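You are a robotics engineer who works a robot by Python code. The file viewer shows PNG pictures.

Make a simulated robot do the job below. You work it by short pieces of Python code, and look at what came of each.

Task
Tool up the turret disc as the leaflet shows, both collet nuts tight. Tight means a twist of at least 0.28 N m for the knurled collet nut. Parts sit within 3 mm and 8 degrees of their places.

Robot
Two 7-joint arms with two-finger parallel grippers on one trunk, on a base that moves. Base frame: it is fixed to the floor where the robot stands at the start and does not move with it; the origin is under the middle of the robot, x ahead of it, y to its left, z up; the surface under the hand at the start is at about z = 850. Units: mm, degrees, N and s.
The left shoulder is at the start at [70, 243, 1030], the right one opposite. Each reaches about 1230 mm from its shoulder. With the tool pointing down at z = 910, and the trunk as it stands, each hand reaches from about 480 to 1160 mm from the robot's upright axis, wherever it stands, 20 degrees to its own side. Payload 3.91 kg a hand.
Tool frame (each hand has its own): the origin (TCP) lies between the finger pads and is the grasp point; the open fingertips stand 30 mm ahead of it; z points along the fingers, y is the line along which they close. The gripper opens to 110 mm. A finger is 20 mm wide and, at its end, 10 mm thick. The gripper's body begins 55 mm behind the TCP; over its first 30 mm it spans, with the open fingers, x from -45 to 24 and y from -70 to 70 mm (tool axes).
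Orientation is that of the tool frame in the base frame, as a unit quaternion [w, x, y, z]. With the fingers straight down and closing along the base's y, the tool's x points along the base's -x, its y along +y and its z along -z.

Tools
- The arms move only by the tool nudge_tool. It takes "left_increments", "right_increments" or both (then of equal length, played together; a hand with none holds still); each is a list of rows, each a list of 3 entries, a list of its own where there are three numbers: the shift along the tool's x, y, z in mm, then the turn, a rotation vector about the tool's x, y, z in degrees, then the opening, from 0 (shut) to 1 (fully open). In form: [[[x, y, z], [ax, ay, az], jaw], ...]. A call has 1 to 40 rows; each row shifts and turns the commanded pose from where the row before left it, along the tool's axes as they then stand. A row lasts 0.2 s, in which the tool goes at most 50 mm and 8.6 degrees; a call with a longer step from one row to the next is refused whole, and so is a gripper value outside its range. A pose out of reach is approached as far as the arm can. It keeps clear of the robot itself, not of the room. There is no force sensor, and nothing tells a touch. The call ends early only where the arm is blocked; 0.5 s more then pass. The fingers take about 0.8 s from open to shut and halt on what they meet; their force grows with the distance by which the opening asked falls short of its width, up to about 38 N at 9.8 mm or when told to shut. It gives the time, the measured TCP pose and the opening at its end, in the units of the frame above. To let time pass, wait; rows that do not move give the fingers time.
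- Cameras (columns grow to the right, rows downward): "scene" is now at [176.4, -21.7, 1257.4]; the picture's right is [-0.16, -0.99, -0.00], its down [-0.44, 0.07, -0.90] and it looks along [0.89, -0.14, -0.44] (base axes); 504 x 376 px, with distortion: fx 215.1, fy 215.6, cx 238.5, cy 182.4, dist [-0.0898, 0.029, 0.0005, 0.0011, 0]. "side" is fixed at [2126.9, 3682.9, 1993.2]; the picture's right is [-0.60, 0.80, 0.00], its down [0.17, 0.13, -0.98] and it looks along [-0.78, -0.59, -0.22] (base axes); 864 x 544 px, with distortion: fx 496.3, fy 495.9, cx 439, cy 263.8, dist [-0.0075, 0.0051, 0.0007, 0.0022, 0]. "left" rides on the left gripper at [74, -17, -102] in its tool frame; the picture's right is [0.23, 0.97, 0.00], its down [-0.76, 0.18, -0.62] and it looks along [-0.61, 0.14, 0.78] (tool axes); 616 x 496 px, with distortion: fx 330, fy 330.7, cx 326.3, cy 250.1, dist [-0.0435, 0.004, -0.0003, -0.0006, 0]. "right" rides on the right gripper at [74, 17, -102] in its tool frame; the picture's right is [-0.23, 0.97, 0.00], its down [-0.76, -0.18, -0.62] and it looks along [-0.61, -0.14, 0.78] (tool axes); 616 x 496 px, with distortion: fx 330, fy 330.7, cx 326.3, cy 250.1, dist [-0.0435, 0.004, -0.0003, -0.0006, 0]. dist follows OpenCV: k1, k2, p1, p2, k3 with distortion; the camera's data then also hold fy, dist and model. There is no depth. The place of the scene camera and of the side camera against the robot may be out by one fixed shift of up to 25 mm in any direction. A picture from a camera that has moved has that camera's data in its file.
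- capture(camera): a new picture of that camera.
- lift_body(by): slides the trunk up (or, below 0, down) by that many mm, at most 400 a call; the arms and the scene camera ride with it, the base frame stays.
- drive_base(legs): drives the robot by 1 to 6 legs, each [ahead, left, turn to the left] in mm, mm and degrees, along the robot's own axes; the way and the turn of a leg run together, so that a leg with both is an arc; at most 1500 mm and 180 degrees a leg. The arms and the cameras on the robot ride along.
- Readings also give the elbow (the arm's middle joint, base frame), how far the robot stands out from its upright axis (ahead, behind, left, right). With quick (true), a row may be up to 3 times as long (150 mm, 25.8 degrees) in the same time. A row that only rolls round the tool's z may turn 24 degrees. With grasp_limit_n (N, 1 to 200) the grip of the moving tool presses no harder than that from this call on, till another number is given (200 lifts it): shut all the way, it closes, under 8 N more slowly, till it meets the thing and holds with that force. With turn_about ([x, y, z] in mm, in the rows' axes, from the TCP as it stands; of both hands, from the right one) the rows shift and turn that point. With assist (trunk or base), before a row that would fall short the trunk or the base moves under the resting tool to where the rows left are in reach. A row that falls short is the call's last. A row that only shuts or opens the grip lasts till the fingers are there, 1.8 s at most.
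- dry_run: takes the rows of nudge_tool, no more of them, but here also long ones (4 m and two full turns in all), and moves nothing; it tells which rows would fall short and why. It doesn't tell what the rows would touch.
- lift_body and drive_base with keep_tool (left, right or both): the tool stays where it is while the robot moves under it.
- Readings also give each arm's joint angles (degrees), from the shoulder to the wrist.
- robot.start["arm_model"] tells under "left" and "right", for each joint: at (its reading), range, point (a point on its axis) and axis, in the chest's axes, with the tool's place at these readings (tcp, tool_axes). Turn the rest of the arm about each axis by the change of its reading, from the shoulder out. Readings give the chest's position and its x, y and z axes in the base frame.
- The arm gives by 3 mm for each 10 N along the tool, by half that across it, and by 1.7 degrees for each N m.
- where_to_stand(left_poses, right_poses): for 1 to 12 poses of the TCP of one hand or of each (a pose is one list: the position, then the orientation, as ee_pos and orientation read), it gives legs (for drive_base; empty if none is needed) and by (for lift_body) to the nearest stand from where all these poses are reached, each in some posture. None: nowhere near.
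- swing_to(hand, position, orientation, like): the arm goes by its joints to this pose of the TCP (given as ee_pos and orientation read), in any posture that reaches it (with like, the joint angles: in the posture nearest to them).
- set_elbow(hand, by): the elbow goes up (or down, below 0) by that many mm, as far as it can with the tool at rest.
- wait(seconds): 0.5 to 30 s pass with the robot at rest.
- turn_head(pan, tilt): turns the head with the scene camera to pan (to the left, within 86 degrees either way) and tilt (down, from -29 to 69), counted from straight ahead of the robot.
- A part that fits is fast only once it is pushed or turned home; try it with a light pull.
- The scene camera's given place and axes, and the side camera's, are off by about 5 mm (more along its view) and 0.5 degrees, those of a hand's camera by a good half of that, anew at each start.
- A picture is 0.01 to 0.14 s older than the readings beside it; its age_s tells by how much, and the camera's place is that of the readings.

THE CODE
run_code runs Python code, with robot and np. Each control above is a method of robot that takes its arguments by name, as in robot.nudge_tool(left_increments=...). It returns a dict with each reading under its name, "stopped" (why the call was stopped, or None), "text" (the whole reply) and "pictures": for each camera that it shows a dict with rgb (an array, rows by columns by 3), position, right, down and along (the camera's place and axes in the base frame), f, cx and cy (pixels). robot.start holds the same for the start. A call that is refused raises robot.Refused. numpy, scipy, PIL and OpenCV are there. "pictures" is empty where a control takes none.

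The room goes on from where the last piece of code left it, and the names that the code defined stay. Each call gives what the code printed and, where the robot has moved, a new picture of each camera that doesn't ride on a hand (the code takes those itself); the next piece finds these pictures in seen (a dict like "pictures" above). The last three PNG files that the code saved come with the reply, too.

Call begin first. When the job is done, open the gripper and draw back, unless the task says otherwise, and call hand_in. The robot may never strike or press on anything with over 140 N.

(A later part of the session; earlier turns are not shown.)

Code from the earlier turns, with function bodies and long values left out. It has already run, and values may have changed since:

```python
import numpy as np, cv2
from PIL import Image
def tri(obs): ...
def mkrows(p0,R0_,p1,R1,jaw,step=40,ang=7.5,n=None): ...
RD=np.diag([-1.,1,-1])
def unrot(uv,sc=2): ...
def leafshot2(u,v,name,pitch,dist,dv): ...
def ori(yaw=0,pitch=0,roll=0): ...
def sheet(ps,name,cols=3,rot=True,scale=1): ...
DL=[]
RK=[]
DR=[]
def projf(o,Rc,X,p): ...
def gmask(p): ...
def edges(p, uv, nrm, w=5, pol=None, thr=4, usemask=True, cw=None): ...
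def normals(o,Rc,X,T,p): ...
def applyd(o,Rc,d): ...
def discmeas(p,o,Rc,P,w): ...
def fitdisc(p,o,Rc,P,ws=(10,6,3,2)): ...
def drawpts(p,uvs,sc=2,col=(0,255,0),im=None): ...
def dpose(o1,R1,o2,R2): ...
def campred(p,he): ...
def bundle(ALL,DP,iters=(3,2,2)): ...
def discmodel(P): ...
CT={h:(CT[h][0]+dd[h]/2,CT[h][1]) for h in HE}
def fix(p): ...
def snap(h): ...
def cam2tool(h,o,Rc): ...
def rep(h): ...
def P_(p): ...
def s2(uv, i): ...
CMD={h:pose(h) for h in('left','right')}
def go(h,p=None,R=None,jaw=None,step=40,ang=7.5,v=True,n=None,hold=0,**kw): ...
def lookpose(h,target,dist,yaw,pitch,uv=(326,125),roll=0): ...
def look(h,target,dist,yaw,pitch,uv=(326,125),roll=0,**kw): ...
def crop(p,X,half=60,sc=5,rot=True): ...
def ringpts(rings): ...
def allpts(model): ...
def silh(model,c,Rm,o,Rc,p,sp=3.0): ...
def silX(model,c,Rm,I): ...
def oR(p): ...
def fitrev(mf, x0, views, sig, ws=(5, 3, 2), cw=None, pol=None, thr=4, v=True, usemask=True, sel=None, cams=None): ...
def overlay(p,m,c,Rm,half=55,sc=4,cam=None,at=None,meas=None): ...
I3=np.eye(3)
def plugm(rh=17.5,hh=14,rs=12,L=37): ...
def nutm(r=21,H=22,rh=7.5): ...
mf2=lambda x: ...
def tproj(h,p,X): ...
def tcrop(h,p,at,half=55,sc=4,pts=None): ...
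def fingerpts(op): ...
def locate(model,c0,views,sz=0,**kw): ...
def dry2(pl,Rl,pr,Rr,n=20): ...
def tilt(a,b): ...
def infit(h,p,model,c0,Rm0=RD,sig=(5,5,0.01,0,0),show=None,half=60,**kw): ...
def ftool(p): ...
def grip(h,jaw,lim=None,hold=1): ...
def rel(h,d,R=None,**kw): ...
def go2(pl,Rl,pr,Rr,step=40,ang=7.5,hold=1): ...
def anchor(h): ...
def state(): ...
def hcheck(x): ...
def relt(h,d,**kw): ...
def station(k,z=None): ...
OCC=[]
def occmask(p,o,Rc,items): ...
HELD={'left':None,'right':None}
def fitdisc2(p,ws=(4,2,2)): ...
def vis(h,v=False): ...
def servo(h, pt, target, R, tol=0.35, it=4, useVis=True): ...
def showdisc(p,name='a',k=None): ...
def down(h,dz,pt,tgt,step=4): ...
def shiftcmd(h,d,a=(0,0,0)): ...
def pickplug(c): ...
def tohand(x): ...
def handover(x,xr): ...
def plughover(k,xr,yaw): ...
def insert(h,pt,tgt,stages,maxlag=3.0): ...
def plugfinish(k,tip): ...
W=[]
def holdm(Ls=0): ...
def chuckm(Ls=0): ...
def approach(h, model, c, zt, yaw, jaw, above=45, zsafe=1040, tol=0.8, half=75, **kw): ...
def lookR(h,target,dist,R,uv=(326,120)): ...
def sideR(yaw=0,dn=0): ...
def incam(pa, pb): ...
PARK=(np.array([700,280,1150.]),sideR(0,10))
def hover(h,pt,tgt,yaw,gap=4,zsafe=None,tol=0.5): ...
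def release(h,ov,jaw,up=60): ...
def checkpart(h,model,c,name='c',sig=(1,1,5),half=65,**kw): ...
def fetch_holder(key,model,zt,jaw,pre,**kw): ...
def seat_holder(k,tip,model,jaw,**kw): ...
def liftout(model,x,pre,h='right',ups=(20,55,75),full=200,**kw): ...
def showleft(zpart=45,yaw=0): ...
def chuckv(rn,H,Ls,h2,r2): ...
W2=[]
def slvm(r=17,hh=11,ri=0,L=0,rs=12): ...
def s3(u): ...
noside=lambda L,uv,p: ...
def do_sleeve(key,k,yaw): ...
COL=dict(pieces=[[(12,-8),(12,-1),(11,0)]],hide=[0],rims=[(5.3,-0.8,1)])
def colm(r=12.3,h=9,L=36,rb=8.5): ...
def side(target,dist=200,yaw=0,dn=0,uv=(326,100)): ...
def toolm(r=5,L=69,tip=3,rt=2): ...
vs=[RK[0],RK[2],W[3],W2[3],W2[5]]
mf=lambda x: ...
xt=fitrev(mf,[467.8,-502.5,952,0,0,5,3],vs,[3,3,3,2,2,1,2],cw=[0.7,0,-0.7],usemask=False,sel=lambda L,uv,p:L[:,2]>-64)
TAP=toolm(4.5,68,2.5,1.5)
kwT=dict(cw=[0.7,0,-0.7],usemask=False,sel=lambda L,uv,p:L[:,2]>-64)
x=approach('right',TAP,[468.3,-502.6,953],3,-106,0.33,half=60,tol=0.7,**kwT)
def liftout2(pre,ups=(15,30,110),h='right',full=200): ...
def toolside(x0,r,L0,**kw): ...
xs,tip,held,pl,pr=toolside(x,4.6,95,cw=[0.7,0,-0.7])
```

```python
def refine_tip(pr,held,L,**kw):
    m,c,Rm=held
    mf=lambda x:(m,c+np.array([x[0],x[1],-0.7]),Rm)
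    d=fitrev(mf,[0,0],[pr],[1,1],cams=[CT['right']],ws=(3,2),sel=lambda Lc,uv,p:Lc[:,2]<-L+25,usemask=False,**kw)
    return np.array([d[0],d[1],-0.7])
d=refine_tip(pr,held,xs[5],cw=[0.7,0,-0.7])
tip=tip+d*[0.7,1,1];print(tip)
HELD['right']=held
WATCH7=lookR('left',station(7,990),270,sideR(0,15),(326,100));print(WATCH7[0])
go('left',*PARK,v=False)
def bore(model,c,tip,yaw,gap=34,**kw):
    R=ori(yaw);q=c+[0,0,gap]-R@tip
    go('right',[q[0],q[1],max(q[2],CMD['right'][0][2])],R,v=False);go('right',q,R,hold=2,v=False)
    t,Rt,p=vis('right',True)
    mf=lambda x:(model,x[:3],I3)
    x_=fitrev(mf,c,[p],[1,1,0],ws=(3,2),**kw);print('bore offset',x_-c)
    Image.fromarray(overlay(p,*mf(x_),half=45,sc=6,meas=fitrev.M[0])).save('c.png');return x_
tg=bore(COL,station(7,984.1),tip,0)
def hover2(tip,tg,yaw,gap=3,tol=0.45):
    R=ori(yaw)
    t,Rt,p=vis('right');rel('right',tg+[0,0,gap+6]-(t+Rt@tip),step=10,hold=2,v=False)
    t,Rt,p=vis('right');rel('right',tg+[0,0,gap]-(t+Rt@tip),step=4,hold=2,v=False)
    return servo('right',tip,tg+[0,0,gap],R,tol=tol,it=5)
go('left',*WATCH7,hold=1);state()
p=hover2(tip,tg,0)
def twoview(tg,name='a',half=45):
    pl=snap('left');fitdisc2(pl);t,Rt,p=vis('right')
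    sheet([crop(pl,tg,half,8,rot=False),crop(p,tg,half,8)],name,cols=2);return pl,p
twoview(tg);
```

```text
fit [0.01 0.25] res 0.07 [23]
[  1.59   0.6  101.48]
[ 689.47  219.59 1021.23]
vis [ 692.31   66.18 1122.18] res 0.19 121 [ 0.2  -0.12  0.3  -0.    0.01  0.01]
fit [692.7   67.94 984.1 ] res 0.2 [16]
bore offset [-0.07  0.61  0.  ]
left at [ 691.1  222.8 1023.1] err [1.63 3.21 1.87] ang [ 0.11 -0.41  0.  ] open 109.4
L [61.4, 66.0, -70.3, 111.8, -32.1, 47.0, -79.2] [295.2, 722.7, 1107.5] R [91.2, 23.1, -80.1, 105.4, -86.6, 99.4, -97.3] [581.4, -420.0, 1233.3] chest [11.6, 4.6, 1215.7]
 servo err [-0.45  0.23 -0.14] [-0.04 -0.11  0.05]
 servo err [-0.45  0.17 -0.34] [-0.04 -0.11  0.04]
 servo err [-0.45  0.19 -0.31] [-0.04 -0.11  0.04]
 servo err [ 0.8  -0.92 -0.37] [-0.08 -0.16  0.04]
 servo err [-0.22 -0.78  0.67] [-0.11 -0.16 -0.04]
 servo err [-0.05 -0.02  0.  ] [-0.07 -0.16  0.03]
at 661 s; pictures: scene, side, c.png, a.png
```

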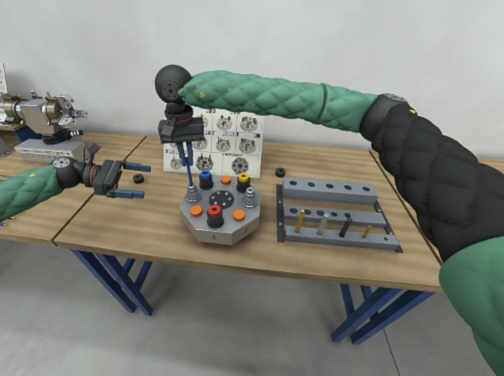

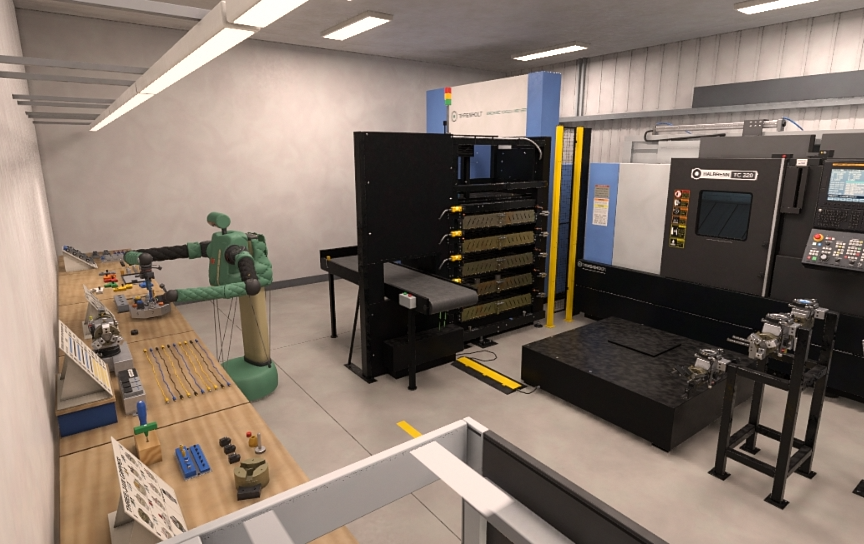

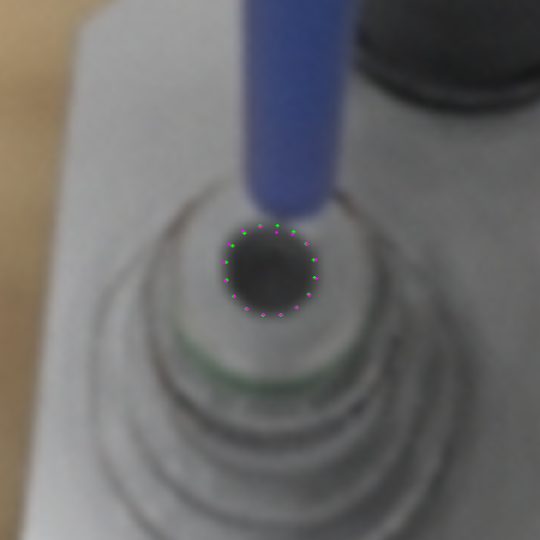

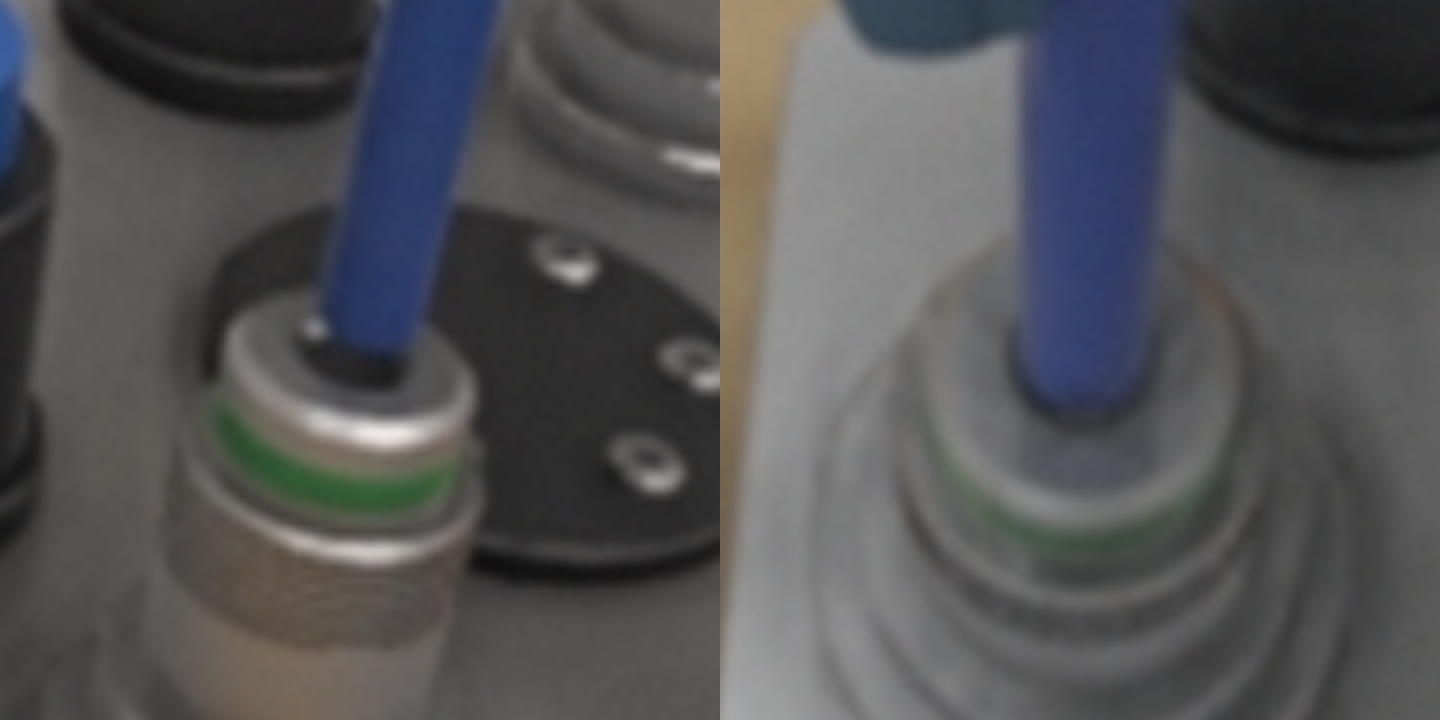

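```python
tip=tip+[0.7,0,0]
p=servo('right',tip,tg+[0,0,2.5],ori(0),tol=0.45,it=3)
e,ov,p=insert('right',tip,tg,(4,3,4,8,8,6,4,3,3,3,3,3,3),maxlag=2.5)
twoview(tg+[0,0,10],half=60);
```

```text
servo err [ 0.65 -0.02 -0.49] [-0.07 -0.16  0.03]
 servo err [ 0.61 -0.06 -0.44] [-0.07 -0.16  0.03]
 servo err [-0.41  0.93  0.67] [-0.05 -0.17  0.01]
 servo err [-0.58 -0.46  0.35] [-0.06 -0.17  0.03]
down 4 pt-tgt [ 0.47 -0.43 -1.57] lag [ 0.2  -0.42  2.51] tilt [ 0.1   0.24 -0.01] 9.1
down 3 pt-tgt [-0.03 -0.26 -4.59] lag [-0.3  -0.23  2.49] tilt [0.09 0.25 0.03] 9.1
down 4 pt-tgt [ 0.03  0.05 -8.07] lag [-0.26  0.14  3.01] tilt [ 0.05  0.24 -0.01] 9.1
down 8 pt-tgt [ -0.04  -0.61 -15.97] lag [-0.46 -0.67  3.11] tilt [0.14 0.15 0.02] 9.1
down 8 pt-tgt [  0.04  -0.32 -23.76] lag [-0.27 -0.42  3.32] tilt [0.16 0.22 0.03] 9.1
down 6 pt-tgt [  0.24   0.01 -30.02] lag [0.01 0.07 3.06] tilt [ 0.07  0.27 -0.01] 9.1
down 4 pt-tgt [  0.18   0.07 -34.25] lag [-0.17  0.16  2.83] tilt [0.05 0.2  0.  ] 9.1
down 3 pt-tgt [  0.07   0.22 -37.14] lag [-0.33  0.42  2.94] tilt [-0.01  0.17  0.02] 9.1
down 3 pt-tgt [  0.18   0.24 -37.9 ] lag [-0.01  0.26  5.18] tilt [ 0.09  0.29 -0.01] 9.1
contact, overtravel 3.0
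at 671 s; pictures: scene, side, a.png
```

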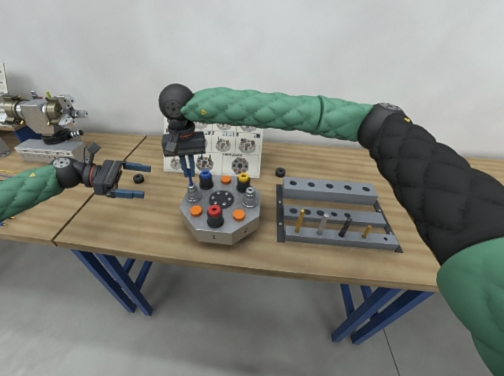

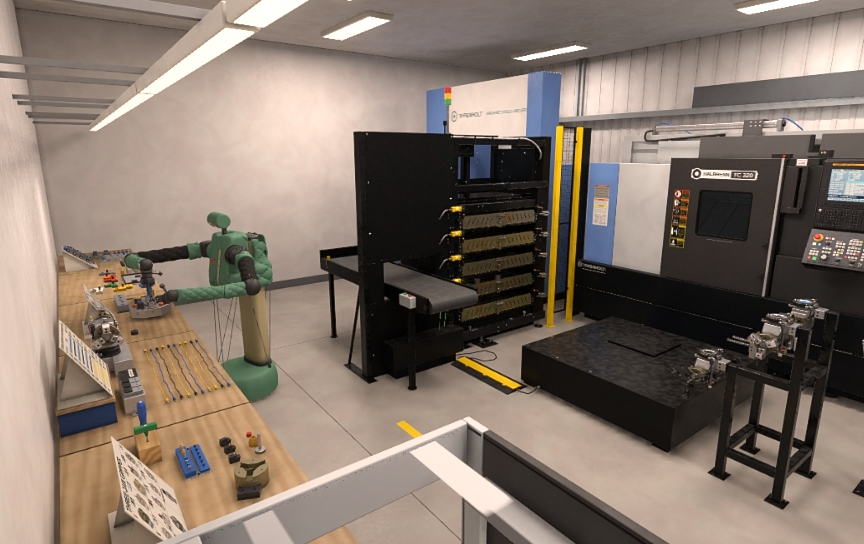

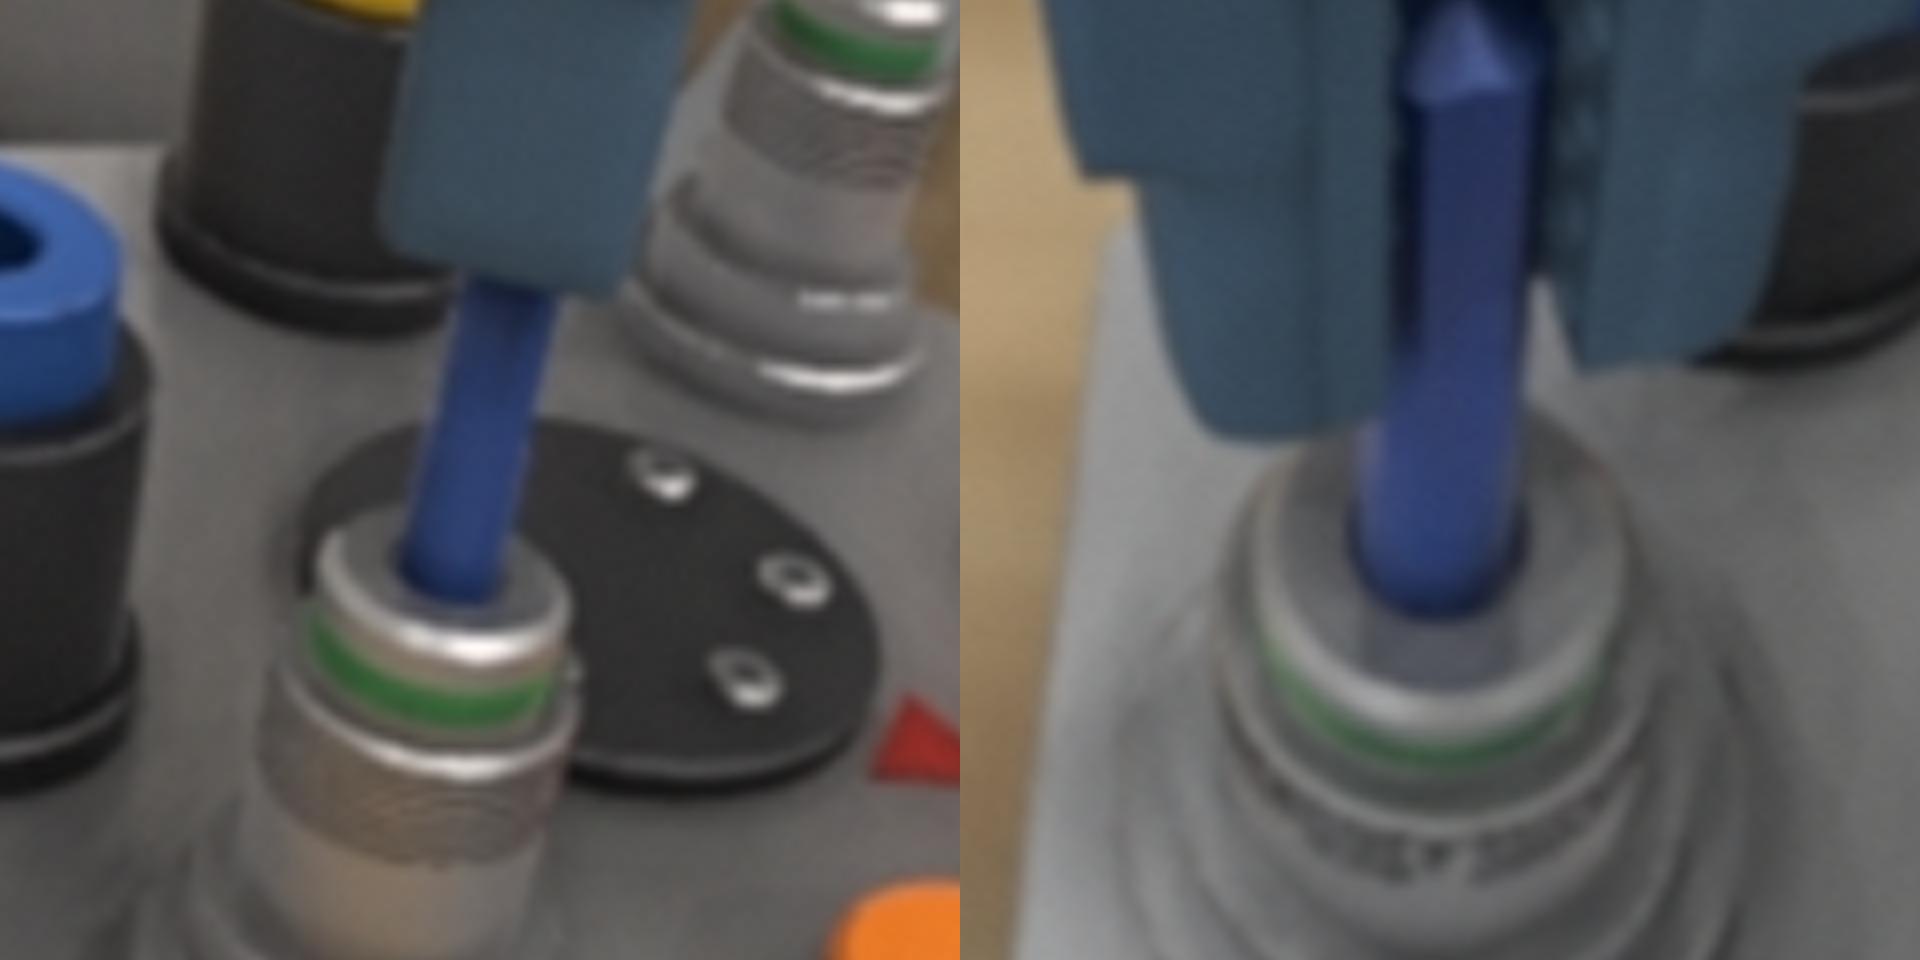

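```python
release('right',ov,0.25,up=60)
OCC.append((toolm(4.7,99),tg+[0,0,61],I3))
twoview(tg+[0,0,30],half=60,name='c');
go('left',*PARK,v=False)
SAFE=1130
go('right',np.r_[CMD['right'][0][:2],SAFE],v=False)
CWG=[-0.5,-0.2,0.8]
CD=toolm(4.7,50,7,1.5)
vs=[RK[2],W[3],W2[1],W2[2],W2[3],W2[5]]
mf=lambda x:(toolm(x[5],50,x[6],1.5),x[:3],tilt(x[3],x[4]))
xt=fitrev(mf,[486.5,-437,935,0,0,4.7,7],vs,[3,3,3,2,2,1,2],cw=CWG,sel=lambda L,uv,p:L[:,2]>-46)
sheet([overlay(p,*mf(xt),meas=m,half=45,sc=3) for p,m in zip(vs,fitrev.M)],'b',cols=6)
go('right',[487,-437,SAFE],ori(-106),v=False)
kwT=dict(cw=CWG,sel=lambda L,uv,p:L[:,2]>-46)
x=approach('right',CD,xt[:3],1,-106,0.33,half=60,tol=0.7,**kwT);state()
```

```text
right opening 27.6 err [-0.29 -0.16  2.74]
fit [ 487.85 -437.38  935.05    1.49    1.16    4.62    4.66] res 0.35 [29, 17, 16, 10, 28, 15]
fit [-2.75 -1.17 47.82  0.    0.  ] res 0.33 [25]
fit [ 2.41 -0.29  0.02  0.    0.  ] res 0.39 [35]
  part in base [ 487.5  -437.3   935.06] tilt [ 0.25  0.04 -0.  ]
fit [-0.35  0.01  0.88  0.    0.  ] res 0.45 [36]
  part in base [ 485.88 -437.93  935.05] tilt [ 0.24  0.03 -0.03]
L [65.4, 69.8, -63.6, 109.6, -23.6, 54.3, -76.0] [273.7, 738.1, 1147.3] R [71.9, 88.0, -84.3, 135.6, -99.5, 81.4, -25.8] [123.5, -780.5, 1205.3] chest [6.6, -0.7, 1218.4]
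at 684 s; pictures: scene, side, c.png, b.png, a.png
```

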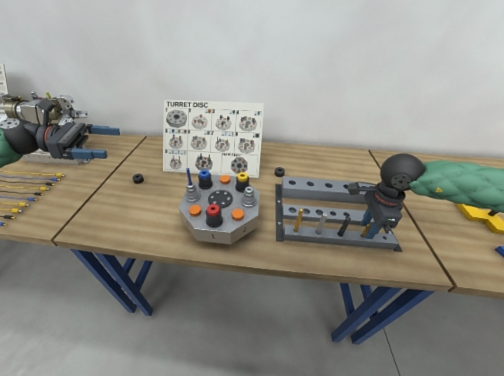

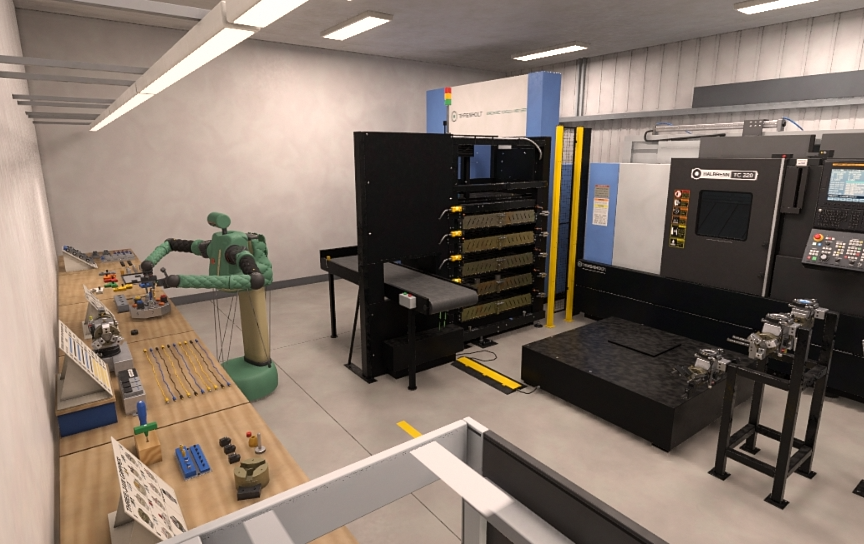

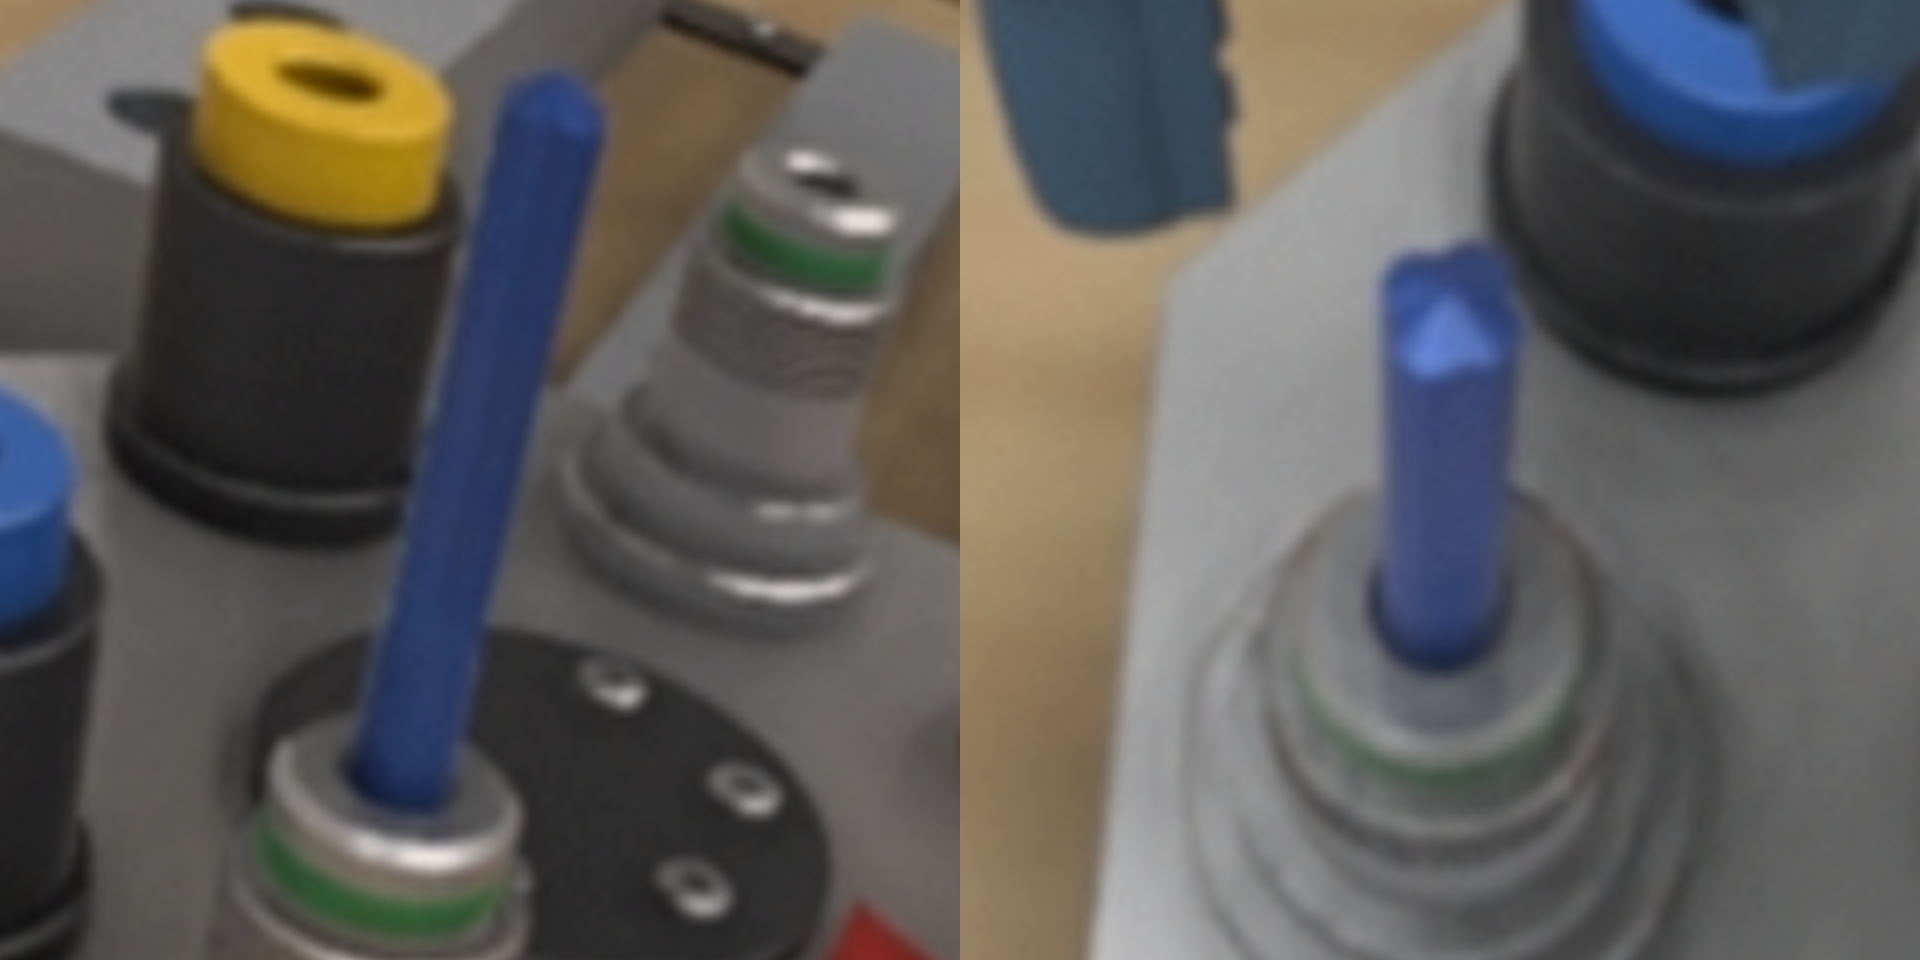

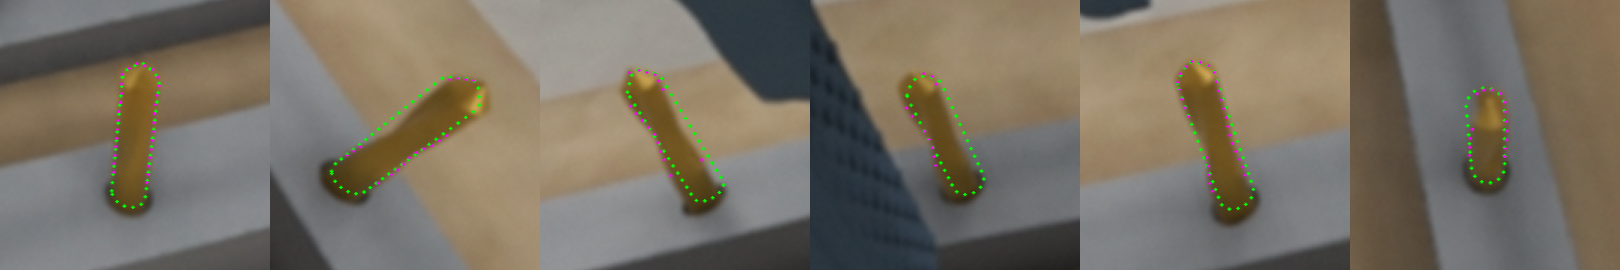

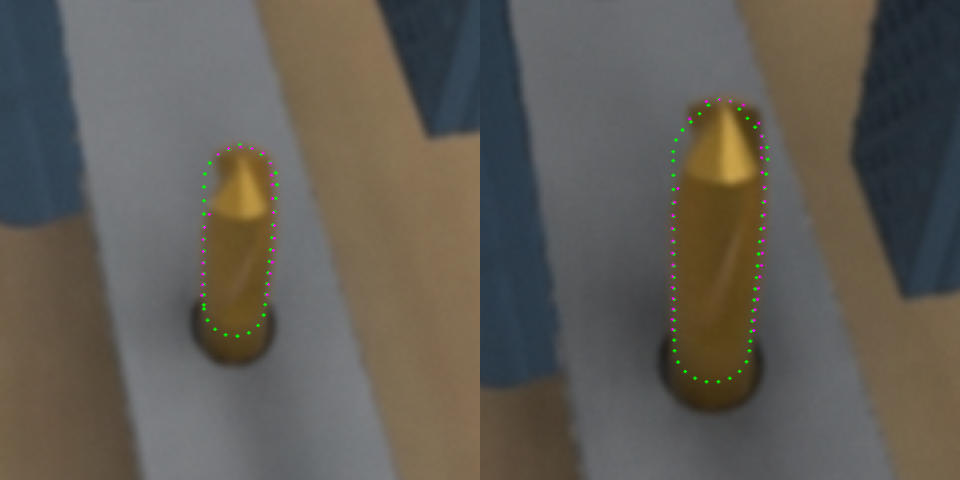

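```python
SHOW=np.array([700,-60,1240.])
liftout2(0.17,ups=(15,30,170))
xs,tip,held,pl,pr=toolside(x,4.7,81,pol=1)
```

```text
right opening 19.2 err [-0.68  0.19  1.07]
right opening 9.0 err [-0.68  0.09  1.47]
right opening 9.0 err [-0.68  0.09  1.47]
fit [ 2.18  0.35  0.88  0.   -0.01 81.23  4.79] res 0.11 [57]
tip [ 2.16  0.35 82.11]
at 696 s; pictures: scene, side, a.png
```

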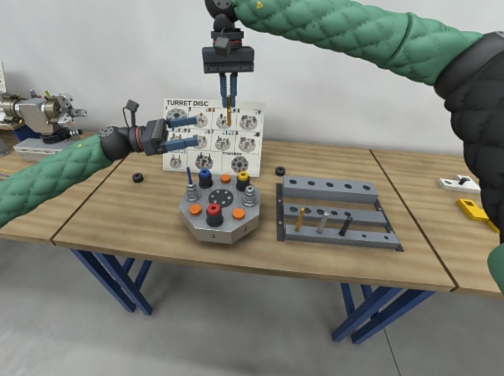

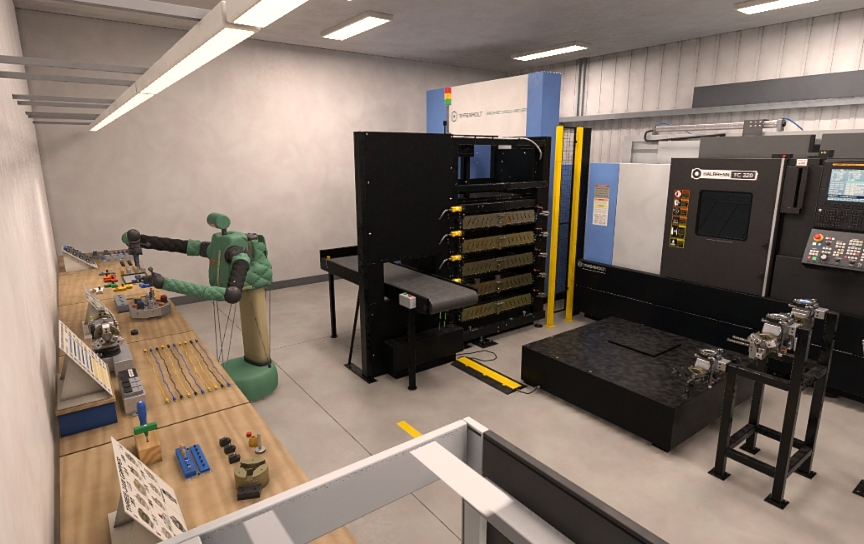

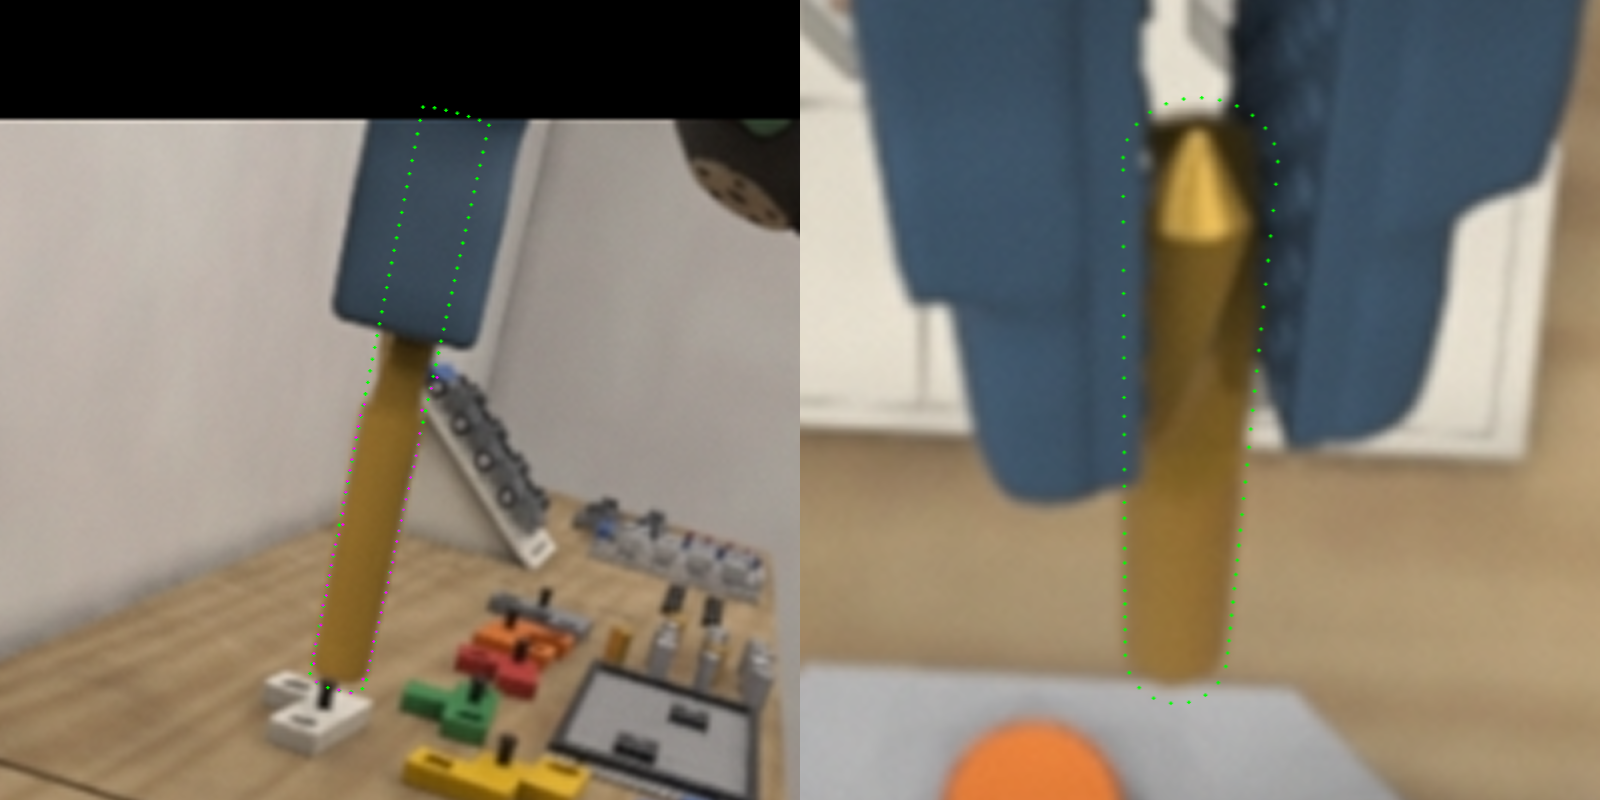

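```python
def toolboth(pl,pr,x0,r,L0,**kw):
    cl=incam(pl,pr);cl=(cl[0]-[0,0,1.0],cl[1])
    mf=lambda x:(dict(pieces=[[(x[6]-.6,-x[5]),(x[6],-x[5]+.6),(x[6],0)]]),x[:3],tilt(x[3],x[4])@RD)
    xs=fitrev(mf,[x0[0],0.45,x0[2],0,0,L0,r],[pl,pr],[3,0.3,0,0.3,3,15,2],cams=[cl,CT['right']],ws=(5,3,2),sel=lambda L,uv,p:L[:,2]<x0[2]-45,usemask=False,**kw)
    m,c,Rm=mf(xs)
    a=overlay(pl,m,c,Rm,cam=cl,half=100,sc=4,meas=fitrev.M[0])[::-1,::-1]
    b=overlay(pr,m,c,Rm,cam=CT['right'],half=66,sc=6,meas=fitrev.M[1])
    sheet([a,cv2.resize(b,(800,800))],'b',cols=2)
    tip=c+Rm@np.array([0,0,-xs[5]]);print('tip',tip)
    return xs,tip,(m,c,Rm)
xs,tip,held=toolboth(pl,pr,xs,4.75,79,cw=[-0.3,-0.1,0.9])
HELD['right']=held
go('left',*PARK,v=False)
tg=bore(COL,station(3,983.9),tip,0)
p=hover2(tip,tg,0)
go('left',*lookR('left',station(3,990),400,sideR(12,15),(326,100)),hold=1);state()
twoview(tg,half=35);
```

```text
fit [ 2.31  0.52  0.88 -0.04 -0.2  79.74  4.67] res 0.1 [46, 31]
tip [ 2.04  0.57 80.62]
vis [ 646.29 -110.81 1100.67] res 0.18 122 [-0.06 -0.09  0.35 -0.02  0.01 -0.01]
fit [ 642.55 -109.89  983.9 ] res 0.14 [24]
bore offset [-0.05  0.66  0.  ]
 servo err [0.85 1.1  0.52] [-0.34  0.02 -0.12]
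 servo err [ 0.75  0.1  -0.71] [ 0.36 -0.04 -0.12]
 servo err [-0.35 -0.49  0.54] [-0.14 -0.06  0.41]
 servo err [ 0.33 -0.39 -0.47] [-0.02 -0.1   0.4 ]
 servo err [ 0.22 -0.51 -0.48] [-0.02 -0.1   0.39]
 servo err [0.29 0.25 0.59] [-0.09 -0.06  0.42]
left at [ 592.6  149.8 1084.6] err [ 1.33 -0.26  0.1 ] ang [ 0.08 -0.51 -0.14] open 109.4
L [69.4, 71.4, -77.2, 132.4, -49.6, 22.5, -53.2] [265.7, 743.2, 1150.9] R [93.8, 43.8, -89.1, 120.6, -86.1, 91.4, -102.7] [486.6, -589.2, 1244.1] chest [9.8, 2.2, 1216.1]
at 709 s; pictures: scene, side, b.png, c.png, a.png
```

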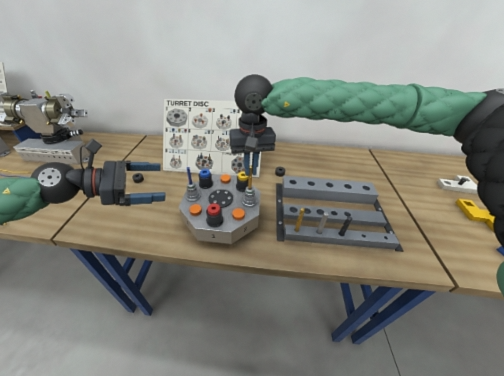

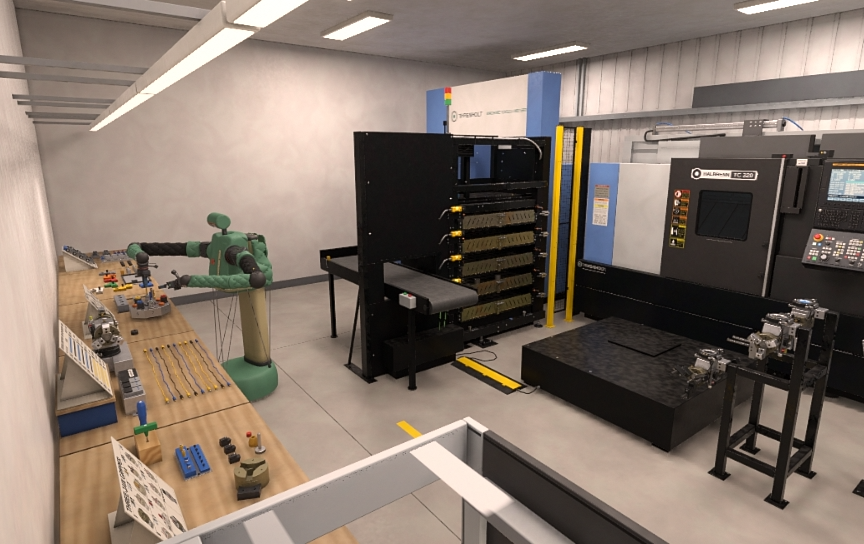

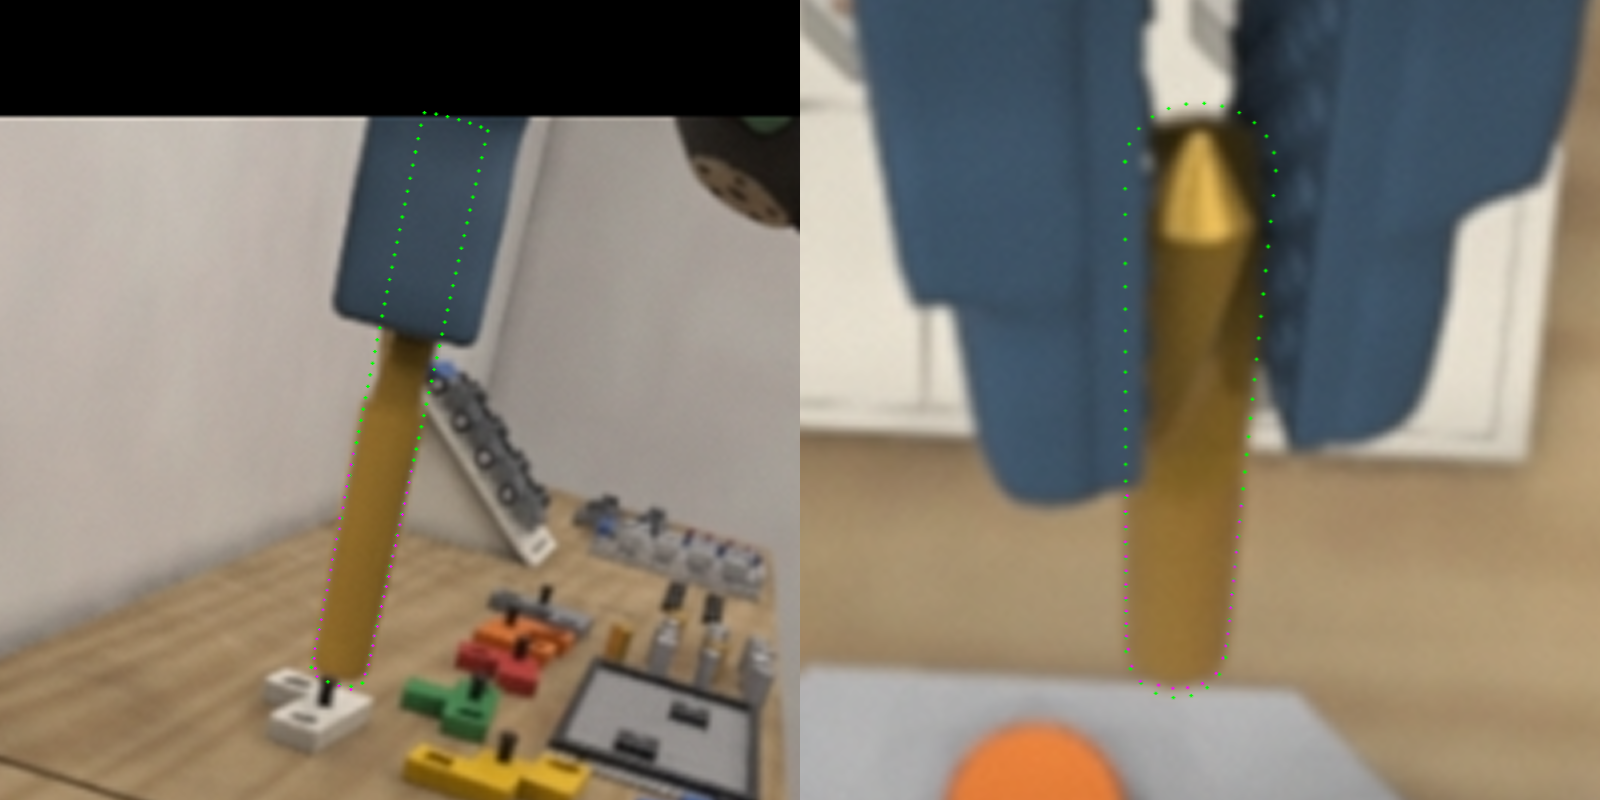

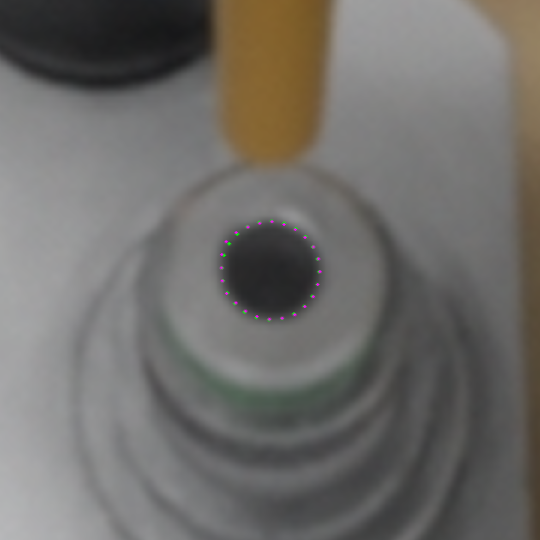

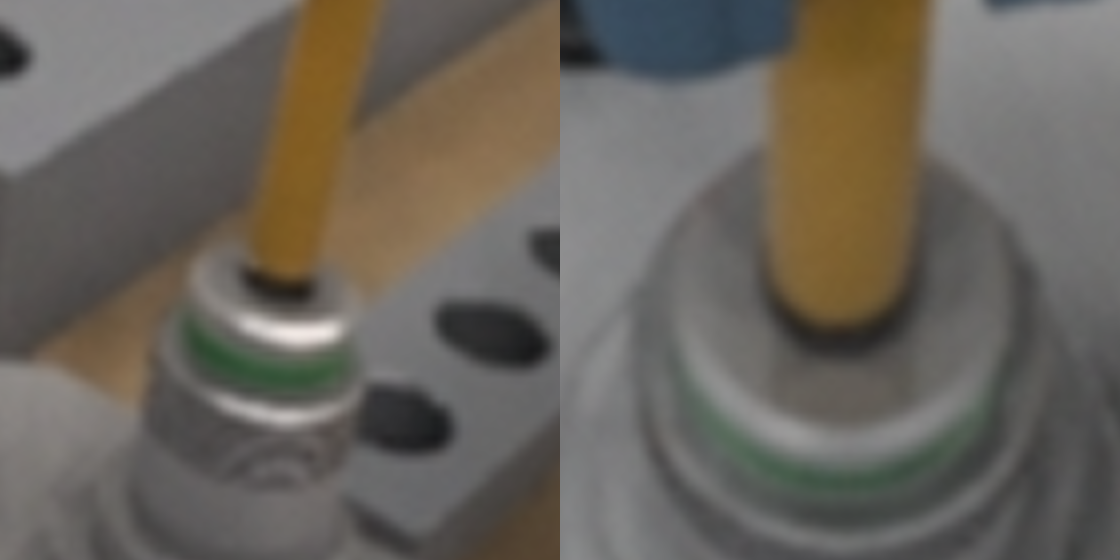

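```python
e,ov,p=insert('right',tip,tg,(4,3,4,8,8,6,4,3,3,3,3),maxlag=2.5)
twoview(tg+[0,0,10],half=50);
```

```text
down 4 pt-tgt [-0.14 -0.99 -0.82] lag [ 0.11 -1.27  2.87] tilt [ 0.07  0.12 -0.14] 9.0
down 3 pt-tgt [-0.52 -0.93 -3.66] lag [-0.26 -1.31  3.02] tilt [ 0.14  0.12 -0.22] 9.0
down 4 pt-tgt [-0.67 -0.55 -7.61] lag [-0.45 -0.96  3.08] tilt [ 0.16  0.09 -0.19] 9.0
down 8 pt-tgt [ -0.62  -0.77 -15.84] lag [-0.35 -1.15  2.85] tilt [ 0.14  0.13 -0.2 ] 9.0
down 8 pt-tgt [  0.01  -0.57 -23.82] lag [ 0.17 -0.83  2.87] tilt [ 0.05  0.05 -0.19] 9.0
down 6 pt-tgt [ -0.18  -0.05 -30.61] lag [ 0.09 -0.31  2.08] tilt [ 0.05  0.13 -0.19] 9.0
down 4 pt-tgt [ -0.18  -0.3  -34.93] lag [ 0.1  -0.51  1.76] tilt [ 0.01  0.14 -0.17] 9.0
down 3 pt-tgt [ -0.24  -0.15 -38.17] lag [-0.   -0.43  1.52] tilt [ 0.07  0.11 -0.2 ] 9.0
down 3 pt-tgt [ -0.24  -0.07 -38.49] lag [-0.11 -0.33  4.2 ] tilt [ 0.05  0.03 -0.2 ] 9.0
down 3 pt-tgt [ -0.22  -0.01 -38.54] lag [-0.01 -0.24  7.15] tilt [ 0.03  0.09 -0.19] 9.0
contact, overtravel 5.2
at 717 s; pictures: scene, side, a.png
```

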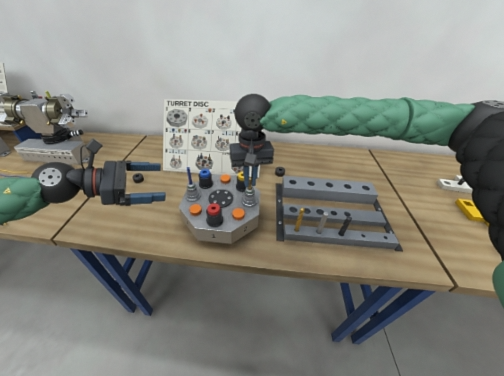

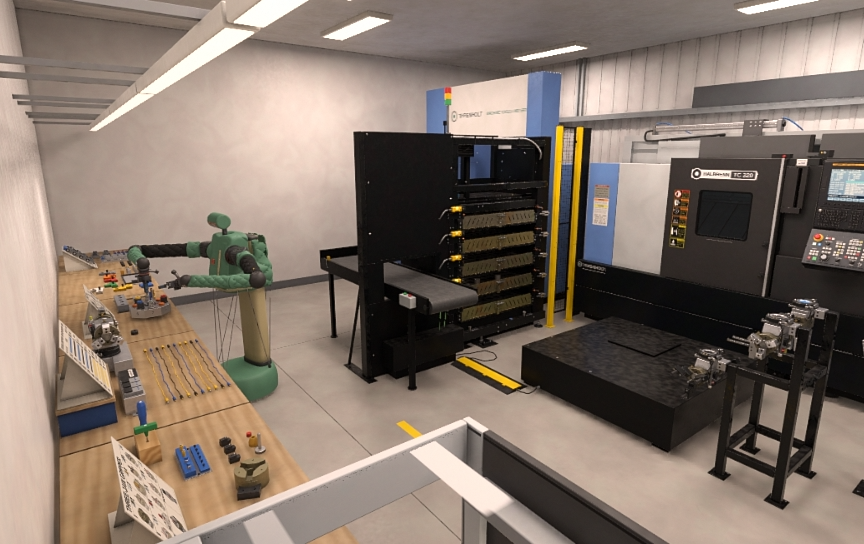

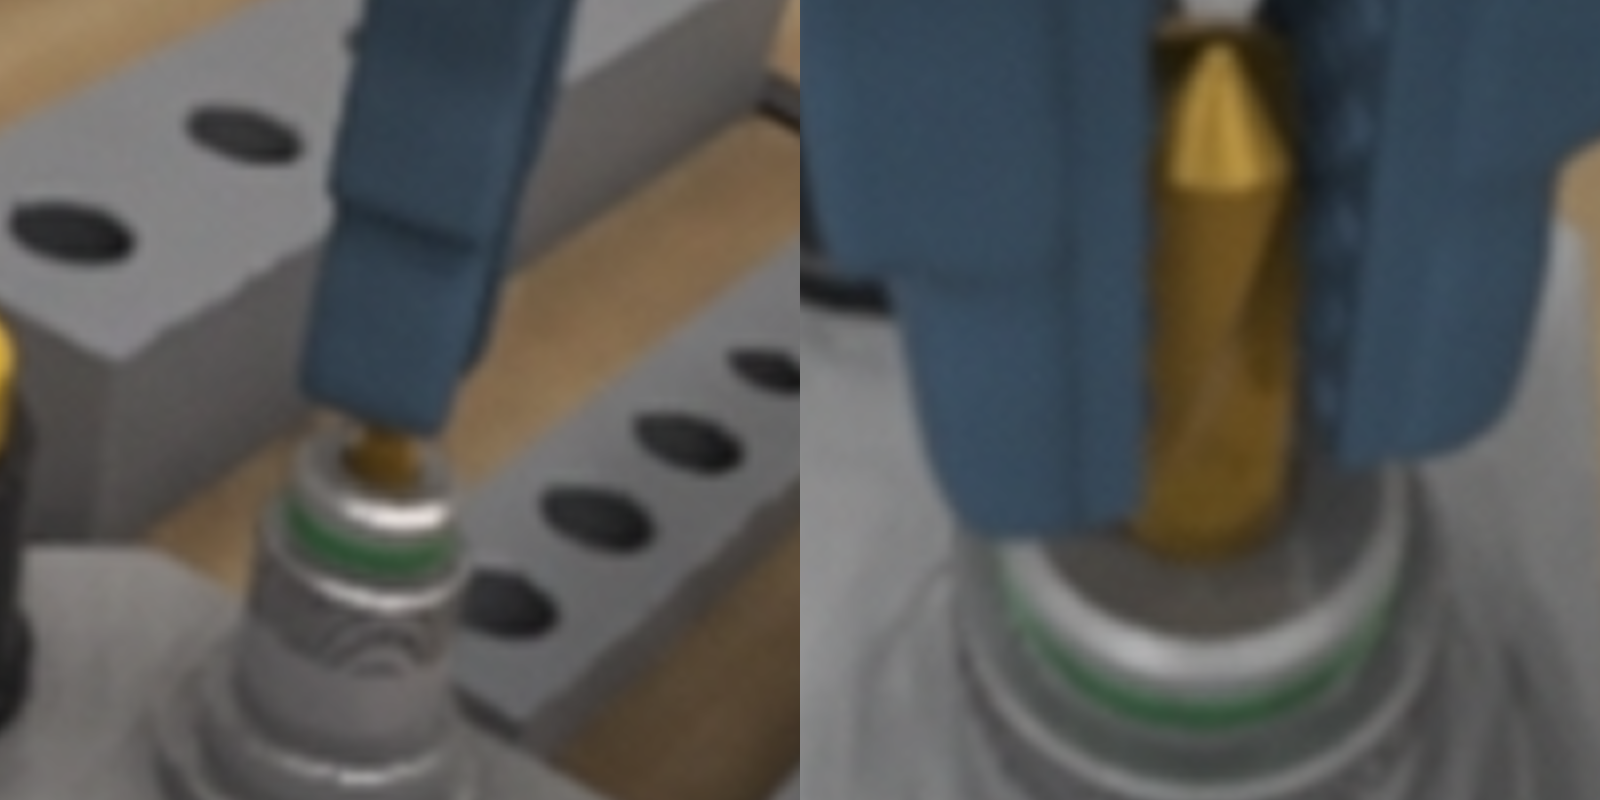

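```python
release('right',ov,0.25,up=60)
OCC.append((toolm(4.7,80),tg+[0,0,41.5],I3))
go('left',*PARK,v=False)
go('right',np.r_[CMD['right'][0][:2],SAFE],v=False)
X,e=tri([(P_(RK[1]),unrot((298,477))),(P_(W[0]),np.array([615-308/1.4,329-153/1.4]))]);print(X,e)
NUT=nutm(21.3,24.5,7.7)
cN=locate(NUT,[X[0],X[1],851],[RK[1],W[0],DL[3],DR[3],DR[5]],sz=5,pol=1,ws=(6,4,2))
go('right',[cN[0],cN[1],SAFE],ori(-16),jaw=0.62,v=False)
p=look('right',cN+[0,0,12],220,-16,0)
cN2=locate(NUT,np.r_[cN[:2],851],[p],pol=1,ws=(6,4,2))
Image.fromarray(cv2.resize(p['rgb'][:330][::-1,::-1],None,fx=2,fy=2,interpolation=cv2.INTER_CUBIC)).save('a.png')
```

```text
right opening 27.9 err [1.21 0.01 2.9 ]
[ 858.95 -288.47  878.09] [array([-0.1,  0.1]), array([ 0.1, -0.2])]
fit [ 861.84 -288.8   850.56] res 0.25 [38, 78, 0, 37, 37]
right at [ 863.3 -294.3  973. ] err [-1.27  1.25  1.9 ] ang [-0.02 -0.11  0.02] open 68.0
fit [ 861.12 -288.72  851.  ] res 0.34 [127]
at 726 s; pictures: scene, side, a.png
```

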